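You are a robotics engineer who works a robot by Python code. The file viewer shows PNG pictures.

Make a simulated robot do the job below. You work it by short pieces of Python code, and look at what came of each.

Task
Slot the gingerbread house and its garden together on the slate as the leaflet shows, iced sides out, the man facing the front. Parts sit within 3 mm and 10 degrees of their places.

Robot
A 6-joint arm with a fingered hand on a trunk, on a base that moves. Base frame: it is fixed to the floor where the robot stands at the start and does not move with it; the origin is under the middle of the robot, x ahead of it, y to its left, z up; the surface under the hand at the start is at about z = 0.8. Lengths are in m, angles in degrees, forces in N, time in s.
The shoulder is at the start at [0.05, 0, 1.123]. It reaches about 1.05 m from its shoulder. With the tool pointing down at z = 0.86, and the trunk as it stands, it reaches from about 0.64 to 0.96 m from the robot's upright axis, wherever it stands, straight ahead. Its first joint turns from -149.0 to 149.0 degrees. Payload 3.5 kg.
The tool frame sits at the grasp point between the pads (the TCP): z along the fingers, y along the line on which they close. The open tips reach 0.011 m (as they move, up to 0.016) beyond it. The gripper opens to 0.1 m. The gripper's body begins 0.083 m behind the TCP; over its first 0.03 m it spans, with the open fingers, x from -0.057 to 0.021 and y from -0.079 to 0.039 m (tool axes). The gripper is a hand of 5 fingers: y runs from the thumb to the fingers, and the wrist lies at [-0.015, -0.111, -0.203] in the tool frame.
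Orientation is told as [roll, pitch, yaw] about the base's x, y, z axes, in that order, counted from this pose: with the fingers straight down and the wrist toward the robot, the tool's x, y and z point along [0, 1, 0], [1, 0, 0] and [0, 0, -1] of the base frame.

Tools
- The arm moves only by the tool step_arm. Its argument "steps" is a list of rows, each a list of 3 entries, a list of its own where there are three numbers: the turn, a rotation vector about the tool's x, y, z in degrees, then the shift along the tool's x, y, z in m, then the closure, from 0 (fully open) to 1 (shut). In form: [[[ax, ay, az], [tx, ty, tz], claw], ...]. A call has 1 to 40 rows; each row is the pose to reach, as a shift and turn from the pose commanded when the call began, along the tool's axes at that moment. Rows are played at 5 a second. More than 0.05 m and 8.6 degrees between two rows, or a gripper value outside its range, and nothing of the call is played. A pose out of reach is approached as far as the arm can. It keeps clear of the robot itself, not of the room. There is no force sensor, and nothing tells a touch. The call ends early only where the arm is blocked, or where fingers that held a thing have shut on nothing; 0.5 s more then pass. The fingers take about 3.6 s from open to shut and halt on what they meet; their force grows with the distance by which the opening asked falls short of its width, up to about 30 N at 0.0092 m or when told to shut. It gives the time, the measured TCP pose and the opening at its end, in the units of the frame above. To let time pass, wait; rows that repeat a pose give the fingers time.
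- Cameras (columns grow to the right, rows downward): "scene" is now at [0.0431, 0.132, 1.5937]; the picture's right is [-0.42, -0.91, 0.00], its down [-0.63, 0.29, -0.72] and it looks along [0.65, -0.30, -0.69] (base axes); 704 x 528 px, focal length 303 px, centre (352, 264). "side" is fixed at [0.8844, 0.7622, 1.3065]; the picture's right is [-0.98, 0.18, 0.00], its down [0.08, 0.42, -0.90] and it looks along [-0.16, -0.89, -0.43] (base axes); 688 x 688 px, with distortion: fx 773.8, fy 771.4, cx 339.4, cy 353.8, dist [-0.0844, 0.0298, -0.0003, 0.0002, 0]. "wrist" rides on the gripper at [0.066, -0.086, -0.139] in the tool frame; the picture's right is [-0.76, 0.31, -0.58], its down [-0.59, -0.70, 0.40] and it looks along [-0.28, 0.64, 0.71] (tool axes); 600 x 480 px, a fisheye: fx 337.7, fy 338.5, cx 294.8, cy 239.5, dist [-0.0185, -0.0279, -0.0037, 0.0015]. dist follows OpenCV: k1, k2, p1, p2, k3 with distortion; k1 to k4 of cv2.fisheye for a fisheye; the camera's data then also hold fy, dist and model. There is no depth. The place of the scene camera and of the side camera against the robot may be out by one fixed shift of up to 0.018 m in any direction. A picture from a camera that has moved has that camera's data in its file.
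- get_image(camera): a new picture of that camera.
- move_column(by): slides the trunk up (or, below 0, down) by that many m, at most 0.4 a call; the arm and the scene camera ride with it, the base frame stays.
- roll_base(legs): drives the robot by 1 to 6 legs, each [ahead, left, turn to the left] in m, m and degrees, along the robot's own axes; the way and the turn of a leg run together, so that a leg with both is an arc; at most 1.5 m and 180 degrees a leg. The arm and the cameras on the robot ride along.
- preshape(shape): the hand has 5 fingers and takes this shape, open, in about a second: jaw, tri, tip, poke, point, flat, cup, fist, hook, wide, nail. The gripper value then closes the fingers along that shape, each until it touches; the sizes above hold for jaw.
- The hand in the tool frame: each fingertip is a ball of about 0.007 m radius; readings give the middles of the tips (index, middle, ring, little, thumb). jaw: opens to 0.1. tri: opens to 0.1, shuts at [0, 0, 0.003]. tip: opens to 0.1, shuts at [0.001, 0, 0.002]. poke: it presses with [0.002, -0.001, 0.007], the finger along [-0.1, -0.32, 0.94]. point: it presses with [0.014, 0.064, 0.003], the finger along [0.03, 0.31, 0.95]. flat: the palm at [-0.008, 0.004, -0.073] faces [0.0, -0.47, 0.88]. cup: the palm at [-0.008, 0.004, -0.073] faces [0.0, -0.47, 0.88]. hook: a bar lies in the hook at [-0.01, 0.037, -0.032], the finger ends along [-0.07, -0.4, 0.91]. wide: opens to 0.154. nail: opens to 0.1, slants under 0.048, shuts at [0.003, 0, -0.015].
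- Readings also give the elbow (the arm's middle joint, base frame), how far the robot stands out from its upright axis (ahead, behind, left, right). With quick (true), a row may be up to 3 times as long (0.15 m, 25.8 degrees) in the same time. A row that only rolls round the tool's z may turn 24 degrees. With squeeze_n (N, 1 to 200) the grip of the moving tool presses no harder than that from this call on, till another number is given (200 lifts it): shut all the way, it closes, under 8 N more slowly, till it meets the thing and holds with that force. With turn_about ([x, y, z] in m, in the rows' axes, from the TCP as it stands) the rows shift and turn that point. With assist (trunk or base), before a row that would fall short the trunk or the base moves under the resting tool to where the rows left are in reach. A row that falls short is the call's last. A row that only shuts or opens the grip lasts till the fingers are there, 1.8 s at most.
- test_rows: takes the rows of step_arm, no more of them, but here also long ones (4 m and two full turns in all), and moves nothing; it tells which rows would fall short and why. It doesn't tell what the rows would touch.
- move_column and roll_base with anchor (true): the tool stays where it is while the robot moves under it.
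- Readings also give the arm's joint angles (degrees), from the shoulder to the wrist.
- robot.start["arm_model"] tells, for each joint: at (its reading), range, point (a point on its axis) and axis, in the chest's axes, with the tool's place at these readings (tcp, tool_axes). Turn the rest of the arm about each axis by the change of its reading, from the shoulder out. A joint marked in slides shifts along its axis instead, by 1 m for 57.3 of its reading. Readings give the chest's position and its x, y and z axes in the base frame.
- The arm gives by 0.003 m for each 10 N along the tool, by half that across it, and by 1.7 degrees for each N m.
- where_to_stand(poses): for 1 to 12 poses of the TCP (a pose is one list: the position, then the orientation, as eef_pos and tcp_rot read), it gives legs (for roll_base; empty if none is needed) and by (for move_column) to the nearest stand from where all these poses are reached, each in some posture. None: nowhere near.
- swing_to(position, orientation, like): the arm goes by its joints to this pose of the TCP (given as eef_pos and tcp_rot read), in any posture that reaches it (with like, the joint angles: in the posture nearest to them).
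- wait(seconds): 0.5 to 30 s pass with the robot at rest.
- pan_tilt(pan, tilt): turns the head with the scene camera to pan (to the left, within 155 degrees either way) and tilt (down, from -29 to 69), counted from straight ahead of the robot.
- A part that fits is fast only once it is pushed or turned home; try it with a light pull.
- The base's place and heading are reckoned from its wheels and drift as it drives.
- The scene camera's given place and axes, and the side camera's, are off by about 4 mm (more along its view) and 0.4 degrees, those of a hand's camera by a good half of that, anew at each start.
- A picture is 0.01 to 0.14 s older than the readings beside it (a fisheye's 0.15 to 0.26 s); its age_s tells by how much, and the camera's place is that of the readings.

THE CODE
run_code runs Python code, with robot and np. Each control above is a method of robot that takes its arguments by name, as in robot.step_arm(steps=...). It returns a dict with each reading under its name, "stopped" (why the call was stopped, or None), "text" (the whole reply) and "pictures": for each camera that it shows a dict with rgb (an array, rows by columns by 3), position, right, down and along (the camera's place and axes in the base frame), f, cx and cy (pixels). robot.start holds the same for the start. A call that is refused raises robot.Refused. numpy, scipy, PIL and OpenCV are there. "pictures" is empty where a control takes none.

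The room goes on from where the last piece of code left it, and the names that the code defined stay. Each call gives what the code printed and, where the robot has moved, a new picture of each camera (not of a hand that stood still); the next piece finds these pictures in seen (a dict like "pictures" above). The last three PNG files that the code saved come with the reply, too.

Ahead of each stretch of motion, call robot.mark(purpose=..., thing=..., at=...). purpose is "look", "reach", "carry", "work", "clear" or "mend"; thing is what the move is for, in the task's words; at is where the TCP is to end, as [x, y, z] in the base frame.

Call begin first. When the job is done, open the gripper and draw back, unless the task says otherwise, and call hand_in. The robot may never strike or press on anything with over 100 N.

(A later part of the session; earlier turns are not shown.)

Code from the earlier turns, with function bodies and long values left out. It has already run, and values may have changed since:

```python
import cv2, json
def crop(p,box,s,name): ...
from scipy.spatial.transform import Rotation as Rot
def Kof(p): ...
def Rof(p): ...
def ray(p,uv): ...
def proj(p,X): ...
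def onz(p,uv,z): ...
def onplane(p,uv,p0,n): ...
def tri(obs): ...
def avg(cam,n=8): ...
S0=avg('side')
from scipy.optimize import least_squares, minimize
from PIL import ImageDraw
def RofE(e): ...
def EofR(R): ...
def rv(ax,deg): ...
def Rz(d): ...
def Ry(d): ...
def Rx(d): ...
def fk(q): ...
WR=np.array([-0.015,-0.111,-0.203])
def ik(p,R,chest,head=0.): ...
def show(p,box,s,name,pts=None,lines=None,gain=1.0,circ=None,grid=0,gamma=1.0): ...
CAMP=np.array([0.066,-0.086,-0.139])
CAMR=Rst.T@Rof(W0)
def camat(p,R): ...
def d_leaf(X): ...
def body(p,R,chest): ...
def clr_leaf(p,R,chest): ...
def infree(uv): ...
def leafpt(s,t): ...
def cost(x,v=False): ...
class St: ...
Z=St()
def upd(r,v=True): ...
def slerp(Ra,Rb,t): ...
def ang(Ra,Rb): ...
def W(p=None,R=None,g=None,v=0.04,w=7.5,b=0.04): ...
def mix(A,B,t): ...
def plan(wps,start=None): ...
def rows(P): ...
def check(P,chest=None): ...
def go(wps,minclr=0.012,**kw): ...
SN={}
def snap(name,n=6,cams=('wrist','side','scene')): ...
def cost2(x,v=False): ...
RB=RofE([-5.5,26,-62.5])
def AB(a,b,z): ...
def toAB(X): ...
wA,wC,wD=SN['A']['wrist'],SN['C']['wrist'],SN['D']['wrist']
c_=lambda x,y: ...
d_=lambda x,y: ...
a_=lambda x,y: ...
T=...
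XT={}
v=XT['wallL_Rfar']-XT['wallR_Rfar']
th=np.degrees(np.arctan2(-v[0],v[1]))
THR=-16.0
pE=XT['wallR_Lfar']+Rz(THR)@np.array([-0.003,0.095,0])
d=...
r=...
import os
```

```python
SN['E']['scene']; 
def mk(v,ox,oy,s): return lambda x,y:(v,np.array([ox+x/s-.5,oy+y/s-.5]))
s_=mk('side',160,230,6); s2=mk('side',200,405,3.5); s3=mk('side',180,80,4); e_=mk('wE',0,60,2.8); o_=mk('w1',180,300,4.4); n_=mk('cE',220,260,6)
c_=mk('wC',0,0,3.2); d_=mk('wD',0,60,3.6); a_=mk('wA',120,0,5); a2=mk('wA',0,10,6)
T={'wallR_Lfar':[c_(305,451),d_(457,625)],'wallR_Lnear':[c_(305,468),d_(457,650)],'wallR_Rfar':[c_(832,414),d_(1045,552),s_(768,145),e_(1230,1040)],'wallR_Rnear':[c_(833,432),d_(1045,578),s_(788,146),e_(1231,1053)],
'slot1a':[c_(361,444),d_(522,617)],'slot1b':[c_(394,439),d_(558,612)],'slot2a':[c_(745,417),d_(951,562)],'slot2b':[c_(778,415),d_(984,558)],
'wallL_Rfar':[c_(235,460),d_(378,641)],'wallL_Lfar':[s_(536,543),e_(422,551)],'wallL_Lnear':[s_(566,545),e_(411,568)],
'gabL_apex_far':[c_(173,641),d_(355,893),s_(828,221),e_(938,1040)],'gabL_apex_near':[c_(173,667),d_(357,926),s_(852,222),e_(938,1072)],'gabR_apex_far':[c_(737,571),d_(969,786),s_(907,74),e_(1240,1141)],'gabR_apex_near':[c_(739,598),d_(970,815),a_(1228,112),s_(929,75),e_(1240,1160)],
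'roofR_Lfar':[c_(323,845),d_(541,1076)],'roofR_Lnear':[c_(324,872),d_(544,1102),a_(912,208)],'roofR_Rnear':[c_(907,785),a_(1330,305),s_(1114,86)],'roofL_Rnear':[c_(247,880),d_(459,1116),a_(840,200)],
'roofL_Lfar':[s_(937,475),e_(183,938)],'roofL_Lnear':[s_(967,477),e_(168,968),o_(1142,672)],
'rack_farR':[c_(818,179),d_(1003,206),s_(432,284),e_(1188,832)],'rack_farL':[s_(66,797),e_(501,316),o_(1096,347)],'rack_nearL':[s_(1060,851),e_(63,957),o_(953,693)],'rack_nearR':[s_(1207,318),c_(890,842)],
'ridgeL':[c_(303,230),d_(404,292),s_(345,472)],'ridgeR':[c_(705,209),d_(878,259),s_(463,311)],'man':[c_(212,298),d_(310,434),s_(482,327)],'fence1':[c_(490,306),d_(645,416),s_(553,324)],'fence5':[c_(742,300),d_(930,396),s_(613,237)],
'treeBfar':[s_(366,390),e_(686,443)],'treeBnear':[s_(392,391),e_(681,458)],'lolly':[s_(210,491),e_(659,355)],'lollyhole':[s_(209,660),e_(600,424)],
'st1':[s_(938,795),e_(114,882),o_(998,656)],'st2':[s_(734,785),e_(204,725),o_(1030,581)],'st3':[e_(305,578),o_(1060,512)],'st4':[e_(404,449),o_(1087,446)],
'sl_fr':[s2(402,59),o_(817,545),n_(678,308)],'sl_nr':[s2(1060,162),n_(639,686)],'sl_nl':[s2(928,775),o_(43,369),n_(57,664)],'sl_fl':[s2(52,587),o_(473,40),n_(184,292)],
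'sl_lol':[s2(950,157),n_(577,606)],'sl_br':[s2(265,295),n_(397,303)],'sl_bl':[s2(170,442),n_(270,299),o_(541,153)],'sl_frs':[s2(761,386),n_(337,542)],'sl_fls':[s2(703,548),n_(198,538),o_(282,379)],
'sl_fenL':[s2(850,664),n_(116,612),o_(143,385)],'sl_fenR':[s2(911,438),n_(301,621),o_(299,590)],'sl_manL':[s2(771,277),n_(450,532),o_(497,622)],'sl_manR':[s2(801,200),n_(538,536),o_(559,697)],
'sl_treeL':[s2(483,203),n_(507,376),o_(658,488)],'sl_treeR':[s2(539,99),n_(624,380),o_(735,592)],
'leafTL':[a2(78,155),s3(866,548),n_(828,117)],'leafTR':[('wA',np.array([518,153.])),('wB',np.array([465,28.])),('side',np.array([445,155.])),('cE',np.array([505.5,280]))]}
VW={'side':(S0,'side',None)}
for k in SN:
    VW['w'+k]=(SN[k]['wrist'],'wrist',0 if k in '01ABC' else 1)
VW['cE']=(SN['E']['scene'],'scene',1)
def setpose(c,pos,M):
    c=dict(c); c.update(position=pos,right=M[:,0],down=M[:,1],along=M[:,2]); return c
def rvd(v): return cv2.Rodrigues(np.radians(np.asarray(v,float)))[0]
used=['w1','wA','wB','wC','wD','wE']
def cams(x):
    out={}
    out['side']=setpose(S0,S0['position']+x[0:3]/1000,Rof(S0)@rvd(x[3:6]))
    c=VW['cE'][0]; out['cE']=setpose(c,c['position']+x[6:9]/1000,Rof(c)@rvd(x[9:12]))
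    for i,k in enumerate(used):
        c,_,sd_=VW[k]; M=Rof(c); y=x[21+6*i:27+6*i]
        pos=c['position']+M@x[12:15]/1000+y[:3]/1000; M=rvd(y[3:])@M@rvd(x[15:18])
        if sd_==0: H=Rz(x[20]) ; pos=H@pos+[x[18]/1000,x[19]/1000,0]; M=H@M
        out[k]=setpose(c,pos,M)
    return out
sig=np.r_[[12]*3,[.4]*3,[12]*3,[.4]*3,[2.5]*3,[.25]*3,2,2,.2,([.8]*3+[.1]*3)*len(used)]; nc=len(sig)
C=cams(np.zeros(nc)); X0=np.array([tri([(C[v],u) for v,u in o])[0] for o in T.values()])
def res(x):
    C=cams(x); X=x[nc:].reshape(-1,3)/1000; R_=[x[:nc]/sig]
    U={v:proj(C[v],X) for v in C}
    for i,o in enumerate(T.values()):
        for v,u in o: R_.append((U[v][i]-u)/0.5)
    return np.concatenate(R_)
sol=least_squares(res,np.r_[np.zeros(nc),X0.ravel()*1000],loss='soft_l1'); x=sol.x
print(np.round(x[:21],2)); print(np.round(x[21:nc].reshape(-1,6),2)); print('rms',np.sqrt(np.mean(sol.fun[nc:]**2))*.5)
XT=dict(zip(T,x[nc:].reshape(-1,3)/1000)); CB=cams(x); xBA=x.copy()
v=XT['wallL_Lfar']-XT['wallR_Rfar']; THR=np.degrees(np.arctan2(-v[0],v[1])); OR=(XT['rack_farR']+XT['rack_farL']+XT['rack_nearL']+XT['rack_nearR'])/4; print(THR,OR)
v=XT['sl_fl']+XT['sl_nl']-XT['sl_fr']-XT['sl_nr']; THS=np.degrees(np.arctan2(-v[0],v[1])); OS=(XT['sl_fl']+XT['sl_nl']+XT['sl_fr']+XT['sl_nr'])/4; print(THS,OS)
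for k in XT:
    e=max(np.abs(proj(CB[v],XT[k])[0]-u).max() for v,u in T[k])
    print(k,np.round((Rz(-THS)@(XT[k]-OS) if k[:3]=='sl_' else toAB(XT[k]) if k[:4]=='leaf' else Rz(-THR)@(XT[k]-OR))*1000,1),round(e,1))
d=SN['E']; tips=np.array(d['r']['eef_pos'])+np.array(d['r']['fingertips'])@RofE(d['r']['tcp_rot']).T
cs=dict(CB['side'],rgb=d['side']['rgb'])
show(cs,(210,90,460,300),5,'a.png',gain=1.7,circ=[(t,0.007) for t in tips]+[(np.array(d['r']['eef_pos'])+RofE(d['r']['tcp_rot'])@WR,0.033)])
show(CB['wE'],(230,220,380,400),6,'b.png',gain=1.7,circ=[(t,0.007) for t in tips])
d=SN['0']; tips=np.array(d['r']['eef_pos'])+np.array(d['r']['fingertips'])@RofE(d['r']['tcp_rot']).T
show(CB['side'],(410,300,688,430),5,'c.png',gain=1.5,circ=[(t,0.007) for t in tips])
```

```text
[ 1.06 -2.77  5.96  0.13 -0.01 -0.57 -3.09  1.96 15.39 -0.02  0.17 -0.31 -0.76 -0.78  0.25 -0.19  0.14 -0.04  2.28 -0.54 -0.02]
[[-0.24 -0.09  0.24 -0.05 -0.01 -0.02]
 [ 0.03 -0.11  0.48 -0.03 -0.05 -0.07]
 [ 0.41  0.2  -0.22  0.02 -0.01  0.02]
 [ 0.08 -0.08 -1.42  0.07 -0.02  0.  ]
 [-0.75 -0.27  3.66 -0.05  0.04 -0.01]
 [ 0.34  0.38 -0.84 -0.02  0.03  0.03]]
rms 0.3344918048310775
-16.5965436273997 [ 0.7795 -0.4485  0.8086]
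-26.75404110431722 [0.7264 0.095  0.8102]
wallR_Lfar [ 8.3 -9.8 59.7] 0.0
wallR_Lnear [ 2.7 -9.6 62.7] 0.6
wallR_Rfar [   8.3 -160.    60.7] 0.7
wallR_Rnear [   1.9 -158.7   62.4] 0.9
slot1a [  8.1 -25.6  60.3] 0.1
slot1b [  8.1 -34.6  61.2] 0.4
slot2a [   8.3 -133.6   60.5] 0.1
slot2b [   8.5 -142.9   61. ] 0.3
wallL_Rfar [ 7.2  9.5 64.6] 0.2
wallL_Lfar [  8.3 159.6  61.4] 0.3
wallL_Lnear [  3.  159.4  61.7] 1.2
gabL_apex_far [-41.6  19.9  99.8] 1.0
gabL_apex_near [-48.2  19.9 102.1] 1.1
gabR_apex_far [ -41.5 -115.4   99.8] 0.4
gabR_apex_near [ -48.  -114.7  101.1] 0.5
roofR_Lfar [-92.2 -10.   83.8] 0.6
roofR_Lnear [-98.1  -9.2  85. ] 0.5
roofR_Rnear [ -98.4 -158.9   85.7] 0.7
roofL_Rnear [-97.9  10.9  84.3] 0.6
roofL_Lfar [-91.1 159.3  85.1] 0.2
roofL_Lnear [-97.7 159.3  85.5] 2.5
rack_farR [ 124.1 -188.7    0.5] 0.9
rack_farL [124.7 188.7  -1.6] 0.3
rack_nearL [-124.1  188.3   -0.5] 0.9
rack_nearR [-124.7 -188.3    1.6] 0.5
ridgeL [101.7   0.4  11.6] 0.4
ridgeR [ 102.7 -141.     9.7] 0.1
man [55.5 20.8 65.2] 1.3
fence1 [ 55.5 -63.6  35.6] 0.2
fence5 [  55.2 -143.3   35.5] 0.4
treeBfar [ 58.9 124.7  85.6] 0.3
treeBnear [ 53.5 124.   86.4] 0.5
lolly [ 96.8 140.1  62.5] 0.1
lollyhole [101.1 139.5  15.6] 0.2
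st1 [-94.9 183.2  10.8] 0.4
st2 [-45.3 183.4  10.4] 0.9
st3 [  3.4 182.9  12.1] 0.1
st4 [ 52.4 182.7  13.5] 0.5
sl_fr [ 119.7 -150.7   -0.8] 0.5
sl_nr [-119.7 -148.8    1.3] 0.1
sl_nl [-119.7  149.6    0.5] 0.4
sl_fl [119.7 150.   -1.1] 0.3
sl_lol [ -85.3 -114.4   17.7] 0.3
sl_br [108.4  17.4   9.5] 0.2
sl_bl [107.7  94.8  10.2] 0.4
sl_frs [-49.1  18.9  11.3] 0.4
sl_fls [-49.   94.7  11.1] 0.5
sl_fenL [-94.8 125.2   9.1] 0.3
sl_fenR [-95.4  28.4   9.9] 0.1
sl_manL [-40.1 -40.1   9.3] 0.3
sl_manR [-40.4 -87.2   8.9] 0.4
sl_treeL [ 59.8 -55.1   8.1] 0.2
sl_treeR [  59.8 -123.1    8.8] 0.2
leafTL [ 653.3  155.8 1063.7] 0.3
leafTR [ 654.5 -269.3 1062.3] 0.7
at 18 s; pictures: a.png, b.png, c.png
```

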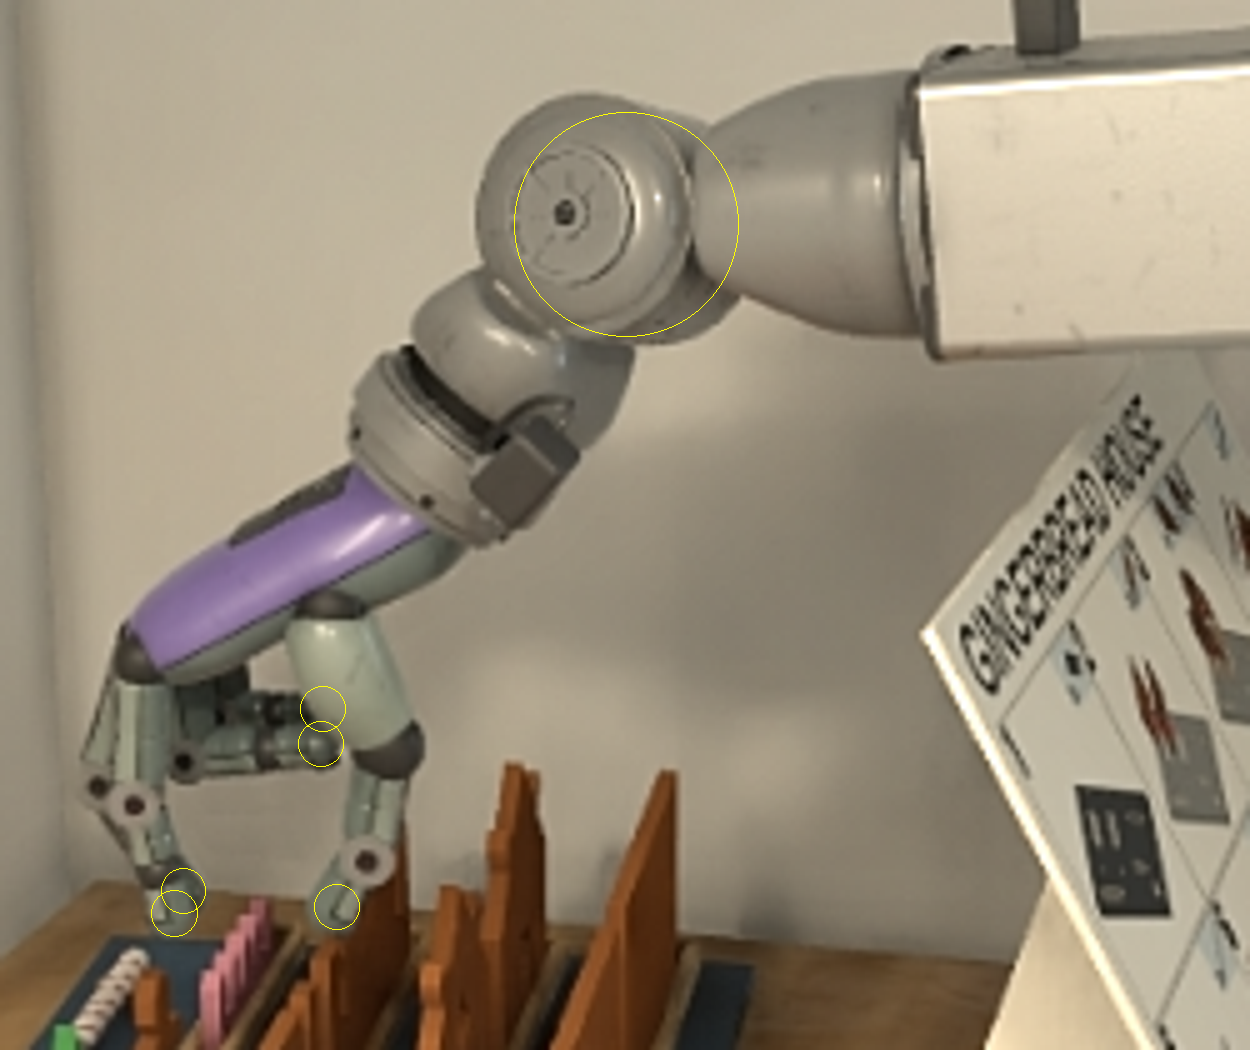

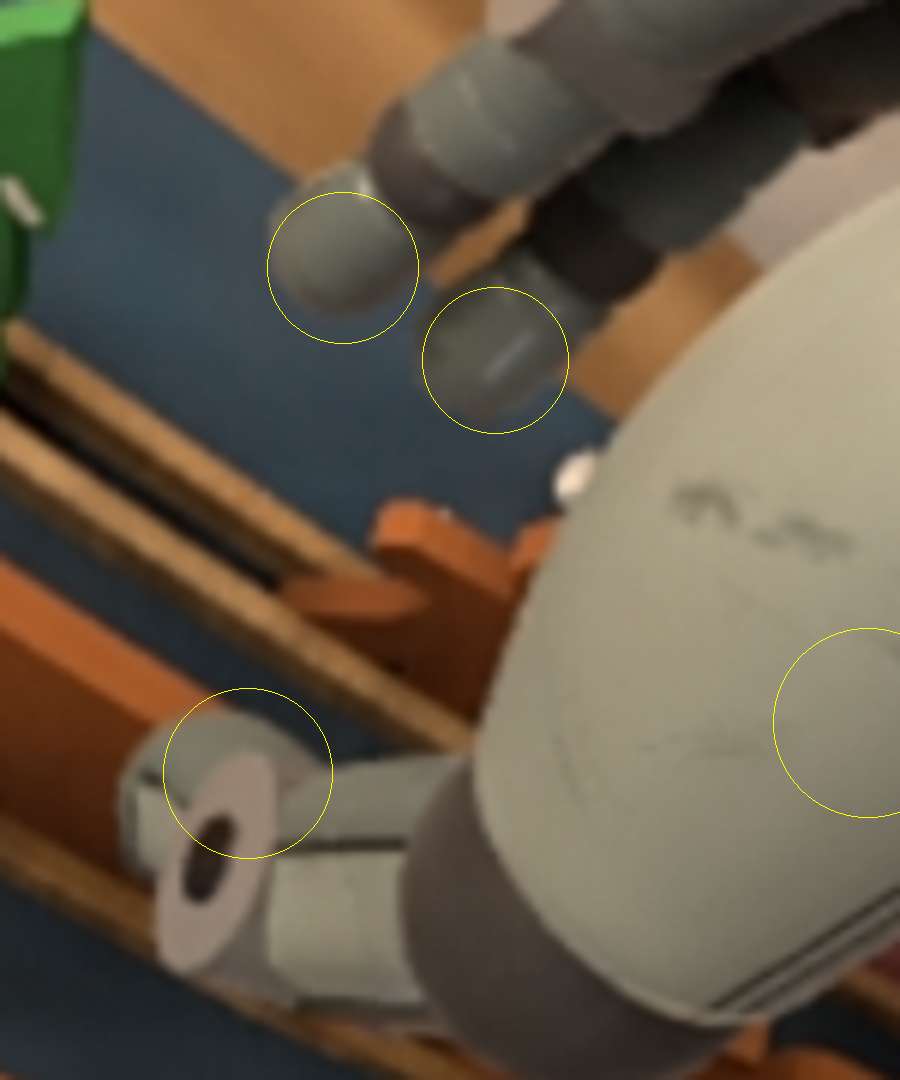

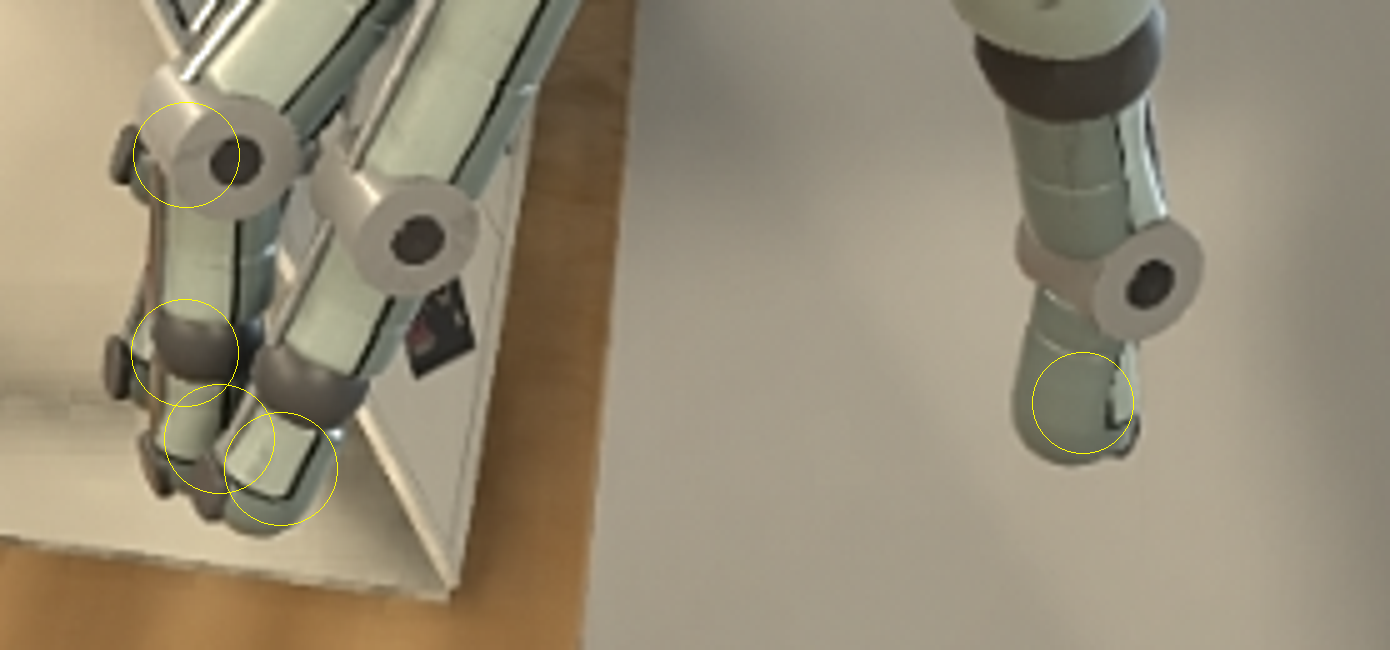

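```python
src=r'''
PR={}; PRI={}
def par(n,v,s,m=None): PR[n]=float(v); PRI[n]=(float(v if m is None else m),s)
def vec(P,n,k): return np.array([P[n+str(i)] for i in range(k)])
def parv(n,v,s,m=None):
    for i in range(len(v)): par(n+str(i),v[i],s[i],None if m is None else m[i])
def names(n,k=6): return [n+str(i) for i in range(k)]
def mirror(h): 
    h=np.array(h,float); m=h[::-1]*[-1,1]
    if h[-1,0]==0: m=m[1:]
    if h[0,0]==0: m=m[:-1]
    return np.r_[h,m]
def rectp(a,b,c,d): return np.array([(a,c),(b,c),(b,d),(a,d)],float)
def sh_wall(P):
    L,H,c,w,h=P['wL']/2,P['wH'],P['sc'],P['sw']/2,P['whs']
    return [mirror([(L,0),(L,H),(c+w,H),(c+w,h),(c-w,h),(c-w,H)])]
def sh_gable(P,door=False):
    w,h,a=P['gw'],P['gh'],P['ga']; s=np.array([w,h-a]); s=s/np.linalg.norm(s); n=np.array([-s[1],s[0]]); A=np.array([0,a]); c=P['gc']; k=P['gsw']/2
    t0=A+s*(P['td']+P['tw']/2); t1=A+s*(P['td']-P['tw']/2)
    half=[(c-k,0),(c-k,P['ghs']),(c+k,P['ghs']),(c+k,0),(w,0),(w,h),t0,t0+n*P['th'],t1+n*P['th'],t1,A]
    if door: return [mirror([(0,P['dh']+P['dw']),(P['dw']*.707,P['dh']+P['dw']*.707),(P['dw'],P['dh']),(P['dw'],0)]+half)]
    return [mirror(half),rectp(-P['ww'],P['ww'],P['w0'],P['w1'])]
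def sh_roof(P):
    L,H,c,w=P['rL']/2,P['rH'],P['rc'],P['hw']/2; y=H-P['hd']; h=P['hh']/2
    return [rectp(-L,L,0,H),rectp(c-w,c+w,y-h,y+h),rectp(-c-w,-c+w,y-h,y+h)]
SHP={'wall':sh_wall,'gabB':sh_gable,'gabF':lambda P:sh_gable(P,True),'roof':sh_roof}
def frame(P,n):
    v=vec(P,n,4); return v[:3],rvd([0,0,v[3]])
def box(o,R,c,size,kind='rail'):
    return dict(o=o+R@np.array(c,float),R=R,t=size[0],polys=[rectp(-size[1]/2,size[1]/2,0,size[2])],kind=kind)
def ob_rack(P,v=None):
    o,R=frame(P,'rack'); B=[box(o,R,(0,0,-P['rkT']),(P['rkW'],P['rkL'],P['rkT']),'board')]
    for i in range(4):
        x=P['rkx']+P['rkdx']*i
        for s in (-1,1):
            B.append(box(o,R,(x+s*P['rkc'],0,0),(P['rkw'],P['rkl'],P['rkh']))); B.append(box(o,R,(x,s*P['rks'],0),(P['rksl'],P['rkw'],P['rkh'])))
    return B
def ob_slate(P,v=None):
    o,R=frame(P,'slate'); B=[box(o,R,(0,0,-P['slT']),(P['slW'],P['slL'],P['slT']),'board')]; w,h,c=P['iw'],P['ih'],P['ic']
    for k in (-1,1):
        y=P['hy']+k*P['hc']
        for s in (-1,1):
            B.append(box(o,R,(P['hx'],y+s*c,0),(P['il'],w,h))); B.append(box(o,R,(P['hx']+s*P['hs'],y,0),(w,P['isl'],h)))
    for n in 'fm':
        for s in (-1,1):
            B.append(box(o,R,(P[n+'x']+s*c,P[n+'y'],0),(w,P[n+'l'],h))); B.append(box(o,R,(P[n+'x'],P[n+'y']+s*P[n+'s'],0),(P['isl'],w,h)))
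    for s in (-1,1):
        B.append(box(o,R,(P['tx'],P['ty']+s*P['ts'],0),(P['isl'],w,h)))
        for k in (-1,1): B.append(box(o,R,(P['tx']+s*c,P['ty']+k*P['tc'],0),(w,P['tl'],h)))
    return B
OBJ={'rack':ob_rack,'slate':ob_slate}; PART={}
def partpose(P,name,v=None):
    shp,parent,Rb=PART[name]; y=vec(P,name+'_',6)
    if parent=='tool': o,R=toolpose(P,v)
    elif parent=='none': o,R=np.zeros(3),np.eye(3)
    else: o,R=frame(P,parent)
    return o+R@y[:3],R@rvd(y[3:])@Rb
def addpart(name,shp,parent,pos,Rb,sig):
    PART[name]=(shp,parent,Rb); parv(name+'_',list(pos)+[0,0,0],sig)
    def f(P,v=None):
        o,R=partpose(P,name,v); return [dict(o=o,R=R,t=P.get('t_'+shp,P['t']),polys=SHP[shp](P),kind='part')]
    OBJ[name]=f
VIEWS={}; STAND=[1]
def addview(name,snapname,cam,objs,stand=None,mask=None,sig=(.8,.1)):
    d=SN[snapname]; c=d[cam]; V=dict(c=c,type=cam,objs=list(objs),stand=STAND[0] if stand is None else stand,mask=mask,snap=snapname)
    Rr=RofE(d['r']['tcp_rot']); Rc=Rof(d['wrist'])@CAMR.T; R=slerp(Rr,Rc,0.5)
    V['tp']=(np.array(d['r']['eef_pos'])+d['wrist']['position']-R@CAMP)*500; V['tR']=R
    if 'v'+snapname+'_0' not in PR: parv('v'+snapname+'_',[0]*6,[sig[0]]*3+[sig[1]]*3)
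    V['im']=np.sqrt(np.clip(c['rgb'].astype(np.float32),0,255)+10)*16 if False else c['rgb'].astype(np.float32)
    VIEWS[name]=V
def toolpose(P,v):
    V=VIEWS[v]; y=vec(P,'v'+V['snap']+'_',6); p=V['tp']+y[:3]; R=rvd(y[3:])@V['tR']
    if V['stand']!=1:
        s=vec(P,'stand%d_'%V['stand'],3); H=rvd([0,0,s[2]]); p=H@p+[s[0],s[1],0]; R=H@R
    return p,R
def camof(P,v):
    V=VIEWS[v]; c=V['c']
    if V['type']=='wrist':
        p,R=toolpose(P,v); h=vec(P,'he',6); c=setpose(c,(p+R@(CAMP*1000+h[:3]))/1000,R@CAMR@rvd(h[3:])); k=vec(P,'wi',4)
        c.update(f=c['f']*(1+k[0]/100),fy=c['fy']*(1+k[0]/100),cx=c['cx']+k[1],cy=c['cy']+k[2],dist=c['dist']+[k[3]/100,0,0,0]); return c
    h=vec(P,V['type'],6); c=setpose(c,c['position']+h[:3]/1000,Rof(c)@rvd(h[3:]))
    if V['type']=='side': k=1+P['sf']/100; c.update(f=c['f']*k,fy=c['fy']*k)
    return c
def verts(B):
    out=[]
    for b in B:
        q=np.concatenate(b['polys']); n=len(q); L=np.empty((2*n,3)); L[:n,0]=b['t']/2; L[n:,0]=-b['t']/2; L[:n,1:]=q; L[n:,1:]=q
        out.append(L@b['R'].T+b['o'])
    return np.concatenate(out)
def edges(B):
    E=[]; off=0
    for bi,b in enumerate(B):
        n=sum(len(q) for q in b['polys']); k=0
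        for pi,q in enumerate(b['polys']):
            m=len(q); d=np.roll(q,-1,0)-q; area=np.sum(q[:,0]*np.roll(q[:,1],-1)-q[:,1]*np.roll(q[:,0],-1)); sg=np.sign(area)*(1 if pi==0 else -1)
            N=np.c_[np.zeros(m),d[:,1]*sg,-d[:,0]*sg]; N=N/np.maximum(np.linalg.norm(N,axis=1,keepdims=True),1e-9)@b['R'].T; nx=b['R'][:,0]
            for i in range(m):
                j=(i+1)%m; E.append((off+k+i,off+k+j,bi,nx,N[i])); E.append((off+n+k+i,off+n+k+j,bi,-nx,N[i]))
                if N[i]@N[i-1]<0.9: E.append((off+k+i,off+n+k+i,bi,N[i-1],N[i]))
            k+=m
        off+=2*n
    return E
def inpoly(polys,x,y):
    c=np.zeros(x.shape,bool)
    for q in polys:
        for (x0,y0),(x1,y1) in zip(q,np.roll(q,-1,0)):
            if y0!=y1: c^=((y0>y)!=(y1>y))&(x<(x1-x0)*(y-y0)/(y1-y0)+x0)
    return c
def occluded(X,C,B,eps=0.35):
    occ=np.zeros(len(X),bool); D=C-X; Ln=np.linalg.norm(D,axis=1); D=D/Ln[:,None]
    for b in B:
        x=(X-b['o'])@b['R']; d=D@b['R']; d=np.where(np.abs(d)<1e-9,1e-9,d); q=b['polys'][0]
        lo=np.r_[-b['t']/2,q.min(0)]+.02; hi=np.r_[b['t']/2,q.max(0)]-.02
        t0=(lo-x)/d; t1=(hi-x)/d; a=np.maximum(np.minimum(t0,t1).max(1),eps); z=np.minimum(np.maximum(t0,t1).min(1),Ln); I=np.where((z>a)&~occ)[0]
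        if len(I)==0: continue
        if b['kind']!='part': occ[I]=True; continue
        tt=a[I,None]+(z-a)[I,None]*np.linspace(0,1,14)[None]
        occ[I]|=inpoly(b['polys'],x[I,1,None]+tt*d[I,1,None],x[I,2,None]+tt*d[I,2,None]).any(1)
    return occ
def samples(P,v,step=3.,only=None):
    V=VIEWS[v]; c=camof(P,v); C=c['position']*1000; BB={o:OBJ[o](P,v) for o in V['objs']}; allB=sum(BB.values(),[]); out={}; Hh,Ww=V['im'].shape[:2]
    for o,B in BB.items():
        if only and o not in only: continue
        X=verts(B); U=proj(c,X/1000); I=[];J=[];Tt=[];Wt=[]
        for i,j,bi,n1,n2 in edges(B):
            dv=C-(X[i]+X[j])/2; dv/=np.linalg.norm(dv); f1,f2=n1@dv,n2@dv
            if max(f1,f2)<=0: continue
            if B[bi]['kind']=='rail' and min(f1,f2)>0: continue
            l=np.linalg.norm(U[i]-U[j])
            if l<3: continue
            m=int(np.clip((l-3)/step+1,1,60 if step>2 else 600)); e=min(.5,2./l) if step>2 else 0; t=np.linspace(e,1-e,m) if m>1 else np.array([.5])
            I+=[i]*m; J+=[j]*m; Tt+=list(t); Wt+=[0.6 if B[bi]['kind']=='rail' else 1.]*m
        if not I: continue
        I=np.array(I);J=np.array(J);Tt=np.array(Tt);Wt=np.array(Wt); Y=X[I]+(X[J]-X[I])*Tt[:,None]; u=proj(c,Y/1000)
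        ok=(u[:,0]>4)&(u[:,0]<Ww-5)&(u[:,1]>4)&(u[:,1]<Hh-5)&(((Y-C)@c['along'])/np.linalg.norm(Y-C,axis=1)>0.5)
        if V['mask'] is not None: ok[ok]&=V['mask'][np.round(u[ok,1]).astype(int),np.round(u[ok,0]).astype(int)]>0
        ok[ok]&=~occluded(Y[ok],C,allB)
        I,J,Tt,Y,u,Wt=I[ok],J[ok],Tt[ok],Y[ok],u[ok],Wt[ok]
        if len(I)==0: continue
        tg=proj(c,(Y+(X[J]-X[I])*1e-3)/1000)-u; tg/=np.linalg.norm(tg,axis=1,keepdims=True)
        out[o]=dict(I=I,J=J,T=Tt,u=u,tg=tg,n=np.c_[-tg[:,1],tg[:,0]],w=Wt)
    return out
def measure(v,S,rng,thr=2.0):
    im=VIEWS[v]['im']; s=np.arange(-rng-1,rng+1.01,0.25)
    for o,d in S.items():
        prof=0
        for k in (-1,0,1):
            Q=d['u'][:,None]+d['tg'][:,None]*k+d['n'][:,None]*s[None,:,None]
            prof=prof+cv2.remap(im,Q[...,0].astype(np.float32),Q[...,1].astype(np.float32),cv2.INTER_CUBIC,borderMode=cv2.BORDER_REPLICATE)/3
        g=np.linalg.norm(gaussian_filter1d(prof,2.0,axis=1,order=1,mode='nearest'),axis=2)*4
        pk=np.zeros_like(g,bool); pk[:,1:-1]=(g[:,1:-1]>g[:,:-2])&(g[:,1:-1]>=g[:,2:]); pk&=(np.abs(s)<=rng)[None]&(g>thr)
        sc=np.where(pk,np.sqrt(g)*np.exp(-s**2/(2*(rng*.6)**2))[None],0); j=np.clip(sc.argmax(1),1,len(s)-2); r=np.arange(len(j)); ok=sc.max(1)>0
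        a,b,c=g[r,j-1],g[r,j],g[r,j+1]; off=s[j]+0.25*np.clip(0.5*(a-c)/np.minimum(a-2*b+c,-1e-9),-1,1)
        d['m']=d['u']+d['n']*off[:,None]; d['off']=off; d['w']=d['w']*np.minimum(1,b/8); d['nall']=len(ok)
        for k in ('I','J','T','u','tg','n','w','m','off'): d[k]=d[k][ok]
    return S
def fit(views,free,rngs=(4,2.5,1.5),only=None,extra=None,v=True,sp=0.8):
    sg=np.array([PRI[n][1] for n in free]); mu=np.array([PRI[n][0] for n in free])
    for rng in rngs:
        M={w:measure(w,samples(PR,w,only=only),rng) for w in views}
        def res(x):
            P=dict(PR); P.update(zip(free,x)); R_=[]; cache={}
            for w in views:
                c=camof(P,w); Y=[]
                for o,d in M[w].items():
                    key=(o,w) if o in PART and PART[o][1]=='tool' else o
                    if key not in cache: cache[key]=verts(OBJ[o](P,w))
                    X=cache[key]; Y.append(X[d['I']]+(X[d['J']]-X[d['I']])*d['T'][:,None])
                if Y: R_.append(((proj(c,np.concatenate(Y)/1000)-MM[w][0])*MM[w][1]).sum(1))
            return np.concatenate(R_),(extra(P) if extra else np.zeros(0))
        MM={w:[np.concatenate([d[k] for d in M[w].values()]) for k in ('m','n','w')] for w in views if M[w]}; w0=np.concatenate([MM[w][2] for w in views if M[w]])
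        x=np.array([PR[n] for n in free]); r0,e0=res(x); Jr=[];Je=[]
        for i in range(len(x)):
            y=x.copy(); y[i]+=1e-3; r1,e1=res(y); Jr.append((r1-r0)/1e-3); Je.append((e1-e0)/1e-3)
        Jr=np.array(Jr).T; Je=np.array(Je).T; dx=np.zeros(len(x))
        for it in range(12):
            r=r0+Jr@dx; w=w0**2/(1+(r/(rng*.25))**2)/sp**2
            Hm=Jr.T@(Jr*w[:,None])+np.diag(1/sg**2)+Je.T@Je; dx=-np.linalg.solve(Hm,Jr.T@(w*r0)+(x-mu)/sg**2+Je.T@e0)
        PR.update(zip(free,x+dx))
    r=r0+Jr@dx; SD.update(zip(free,np.sqrt(np.diag(np.linalg.inv(Hm)))))
    if v:
        k=0
        for w in views:
            t=[]
            for o,d in M[w].items():
                n=len(d['I']); t.append('%s %d/%d %.2f'%(o,n,d['nall'],np.median(np.abs(r[k:k+n])) if n else 0)); k+=n
            print(w,'|'.join(t))
SD={}
def pp(ns): print('  '.join('%s=%.2f(%.2f)'%(n,PR[n],SD.get(n,0)) for n in ns))
def overlay(v,box_,s,name,gain=1.7,grid=0,only=None,gamma=1.):
    im=show(VIEWS[v]['c'],box_,s,None,gain=gain,grid=grid,gamma=gamma); d=ImageDraw.Draw(im)
    for o,S in samples(PR,v,step=min(1.9,4./s),only=only).items():
        col=(0,255,255) if o in PART else (255,0,255)
        d.point([((x+.5-box_[0])*s,(y+.5-box_[1])*s) for x,y in S['u']],fill=col)
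    if name: im.save(name)
    return im
def wmask(poly):
    m=np.zeros((480,600),np.uint8); cv2.circle(m,(295,240),338,1,-1); cv2.fillPoly(m,[np.array(poly)],0); return m
'''
from scipy.ndimage import gaussian_filter1d
exec(src)
for n,v,s in [('t',6,.3),('wL',150,1),('wH',60,2),('sc',54.5,1),('sw',9,1),('whs',30,3),('gw',58,3),('gh',52,4),('ga',100,2),('gc',38,1),('gsw',9,1),('ghs',31,3),('td',36,5),('tw',9,2),('th',9,2),('dw',11,3),('dh',25,5),('ww',8,3),('w0',50,6),('w1',66,6),
 ('rL',150,1),('rH',85,2),('rc',54.5,1),('hw',9,2),('hd',36,5),('hh',12,3),
 ('rkT',8,1),('rkW',250,2),('rkL',378,2),('rkx',-95,1),('rkdx',50,.5),('rkc',6.5,1),('rkw',4,1),('rkl',360,3),('rkh',10,2),('rks',183.5,1),('rksl',14,2),
 ('slT',10,2),('slW',240,1),('slL',300,1),('iw',5,1),('ih',10,2),('ic',7,1),('hy',56.5,2),('hx',29.5,2),('hc',38,1),('il',70,3),('hs',78.5,1),('isl',14,2),
 ('fx',-95,1),('fy',77,2),('fl',84,4),('fs',48.5,1),('mx',-40,1),('my',-63.6,2),('ml',36,4),('ms',23.6,1),('tx',60,1),('ty',-89,2),('ts',34,1),('tc',17,3),('tl',18,3),('sf',0,.3)]: par(n,v,s)
parv('rack',list(OR*1000)+[THR],[20,20,20,2]); parv('slate',list(OS*1000)+[THS],[20,20,20,2])
parv('side',xBA[0:6],[12]*3+[.4]*3,[0]*6); parv('scene',xBA[6:12],[12]*3+[.4]*3,[0]*6); parv('he',np.r_[CAMR@xBA[12:15],xBA[15:18]],[2.5]*3+[.25]*3,[0]*6); parv('stand0_',xBA[18:21],[2,2,.2],[0]*3); parv('wi',[0]*4,[.3,1,1,.3])
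sgp=[1,3,.05,.05,1.5,.5]
addpart('wallA','wall','rack',(5,85,0),np.eye(3),sgp); addpart('wallB','wall','rack',(5,-85,0),np.eye(3),sgp)
addpart('roofA','roof','rack',(-95,85,0),np.eye(3),sgp); addpart('roofB','roof','rack',(-95,-85,0),np.eye(3),sgp)
addpart('gabB','gabB','rack',(-45,20,0),np.eye(3),sgp); addpart('gabF','gabF','rack',(-45,-115,0),np.eye(3),sgp)
RK=['rack','wallA','wallB','roofA','roofB','gabB','gabF']
palm=[(385,160),(440,165),(500,195),(565,255),(600,235),(600,480),(490,480),(488,432),(445,390),(428,345),(380,385),(335,412)]
mOpen=wmask(palm+[(300,425),(290,438),(225,425),(222,395),(285,368),(300,335),(325,285),(340,268),(312,252),(293,228),(325,190)])
mMid=wmask(palm+[(300,402),(255,388),(244,345),(262,332),(305,340),(322,296),(298,292),(270,270),(272,250),(315,197)])
def cut(m,poly): m=m.copy(); cv2.fillPoly(m,[np.array(poly)],0); return m
mS=cut(cut(np.ones((688,688),np.uint8),[(80,470),(160,365),(215,347),(270,360),(318,395),(250,450)]),[(0,520),(345,595),(350,688),(0,688)])
addview('w0','0','wrist',['slate'],0,mOpen); addview('w1','1','wrist',['slate']+RK,0,cut(mOpen,[(370,370),(420,345),(430,395),(385,440)]))
addview('wA','A','wrist',RK,0,cut(mOpen,[(0,26),(100,21),(200,30),(300,52),(400,85),(520,150),(300,400),(0,400)]))
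addview('wC','C','wrist',RK,0,mOpen); addview('wD','D','wrist',RK,1,mOpen); addview('wE','E','wrist',RK,1,mMid)
addview('s0','A','side',RK+['slate'],0,mS); addview('cE','E','scene',['slate'],1,None)
# start from the point fit, with the levelled models
def ptres(P):
    o,R=frame(P,'rack'); o2,R2=frame(P,'slate'); out=[]
    K={'rack_farR':o+R@[125,-189,0],'rack_farL':o+R@[125,189,0],'rack_nearL':o+R@[-125,189,0],'rack_nearR':o+R@[-125,-189,0],'sl_fr':o2+R2@[120,-150,0],'sl_nr':o2+R2@[-120,-150,0],'sl_nl':o2+R2@[-120,150,0],'sl_fl':o2+R2@[120,150,0],
       'wallL_Lfar':o+R@[8,160,P['wH']],'wallR_Rfar':o+R@[8,-160,P['wH']],'wallR_Lfar':o+R@[8,-10,P['wH']],'roofR_Rnear':o+R@[-98,-160,P['rH']],'roofR_Lnear':o+R@[-98,-10,P['rH']],'roofL_Lfar':o+R@[-92,160,P['rH']],'gabL_apex_far':o+R@[-42,P['gabB_1'],P['ga']],'gabR_apex_near':o+R@[-48,P['gabF_1'],P['ga']]}
    C={v:camof(P,v) for v in VIEWS}; C['side']=C['s0']
    for k,X in K.items():
        for v,u in T[k]: out.append((proj(C[v],X/1000)[0]-u)/.6)
    return np.concatenate(out)
def solve(free,f,loss='linear'):
    sg=np.array([PRI[n][1] for n in free]); mu=np.array([PRI[n][0] for n in free])
    s=least_squares(lambda x:np.r_[f({**PR,**dict(zip(free,x))}),(x-mu)/sg],[PR[n] for n in free],loss=loss); PR.update(zip(free,s.x)); print('rms',np.sqrt(np.mean(s.fun[:-len(free)]**2))); SD.update(zip(free,np.sqrt(np.diag(np.linalg.inv(s.jac.T@s.jac)))))
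CAL=names('side')+names('scene')+names('he')+names('stand0_',3)+names('wi',4)+['sf']+names('rack',4)+names('slate',4)+sum([names('v'+k+'_') for k in '01ACDE'],[])
solve(CAL+['wH','rH','ga','gabB_1','gabF_1'],ptres); pp(CAL+['wH','rH','ga','gabB_1','gabF_1'])
overlay('wA',(190,0,400,90),6.5,'a.png',2); overlay('wD',(0,190,330,400),4.2,'b.png',2); overlay('s0',(200,405,520,645),4.2,'c.png',1.3)
```

```text
rms 0.6441257983125928
side0=0.74(3.03)  side1=-4.72(3.10)  side2=4.89(3.35)  side3=0.07(0.10)  side4=-0.11(0.14)  side5=-0.17(0.13)  scene0=-5.03(5.42)  scene1=-3.54(6.18)  scene2=9.87(6.30)  scene3=0.11(0.32)  scene4=0.04(0.31)  scene5=-0.16(0.28)  he0=0.21(1.60)  he1=1.39(1.23)  he2=0.47(2.12)  he3=-0.23(0.15)  he4=0.16(0.16)  he5=-0.02(0.11)  stand0_0=2.98(1.06)  stand0_1=-0.98(1.30)  stand0_2=-0.00(0.09)  wi0=0.02(0.21)  wi1=0.17(0.78)  wi2=-0.06(0.78)  wi3=0.01(0.22)  sf=-0.03(0.27)  rack0=780.83(1.34)  rack1=-449.90(1.56)  rack2=807.17(2.24)  rack3=-16.75(0.13)  slate0=728.22(1.55)  slate1=91.76(2.04)  slate2=806.88(2.47)  slate3=-26.86(0.16)  v0_0=0.00(0.80)  v0_1=-0.00(0.80)  v0_2=-0.00(0.80)  v0_3=-0.00(0.10)  v0_4=0.00(0.10)  v0_5=-0.00(0.10)  v1_0=-0.08(0.77)  v1_1=-0.22(0.77)  v1_2=0.34(0.76)  v1_3=-0.08(0.09)  v1_4=-0.02(0.10)  v1_5=-0.03(0.09)  vA_0=-0.16(0.69)  vA_1=0.21(0.74)  vA_2=-0.22(0.72)  vA_3=0.02(0.09)  vA_4=0.02(0.10)  vA_5=-0.00(0.09)  vC_0=0.71(0.69)  vC_1=-0.14(0.69)  vC_2=-1.57(0.61)  vC_3=0.05(0.09)  vC_4=0.01(0.09)  vC_5=-0.03(0.09)  vD_0=-0.78(0.69)  vD_1=-0.26(0.68)  vD_2=1.78(0.62)  vD_3=-0.02(0.10)  vD_4=-0.02(0.10)  vD_5=0.06(0.09)  vE_0=0.32(0.71)  vE_1=0.46(0.71)  vE_2=-0.39(0.63)  vE_3=0.04(0.09)  vE_4=-0.03(0.09)  vE_5=-0.03(0.08)  wH=61.43(0.55)  rH=85.07(0.65)  ga=100.44(0.60)  gabB_1=19.62(0.37)  gabF_1=-115.47(0.44)
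at 18 s; pictures: a.png, b.png, c.png
```

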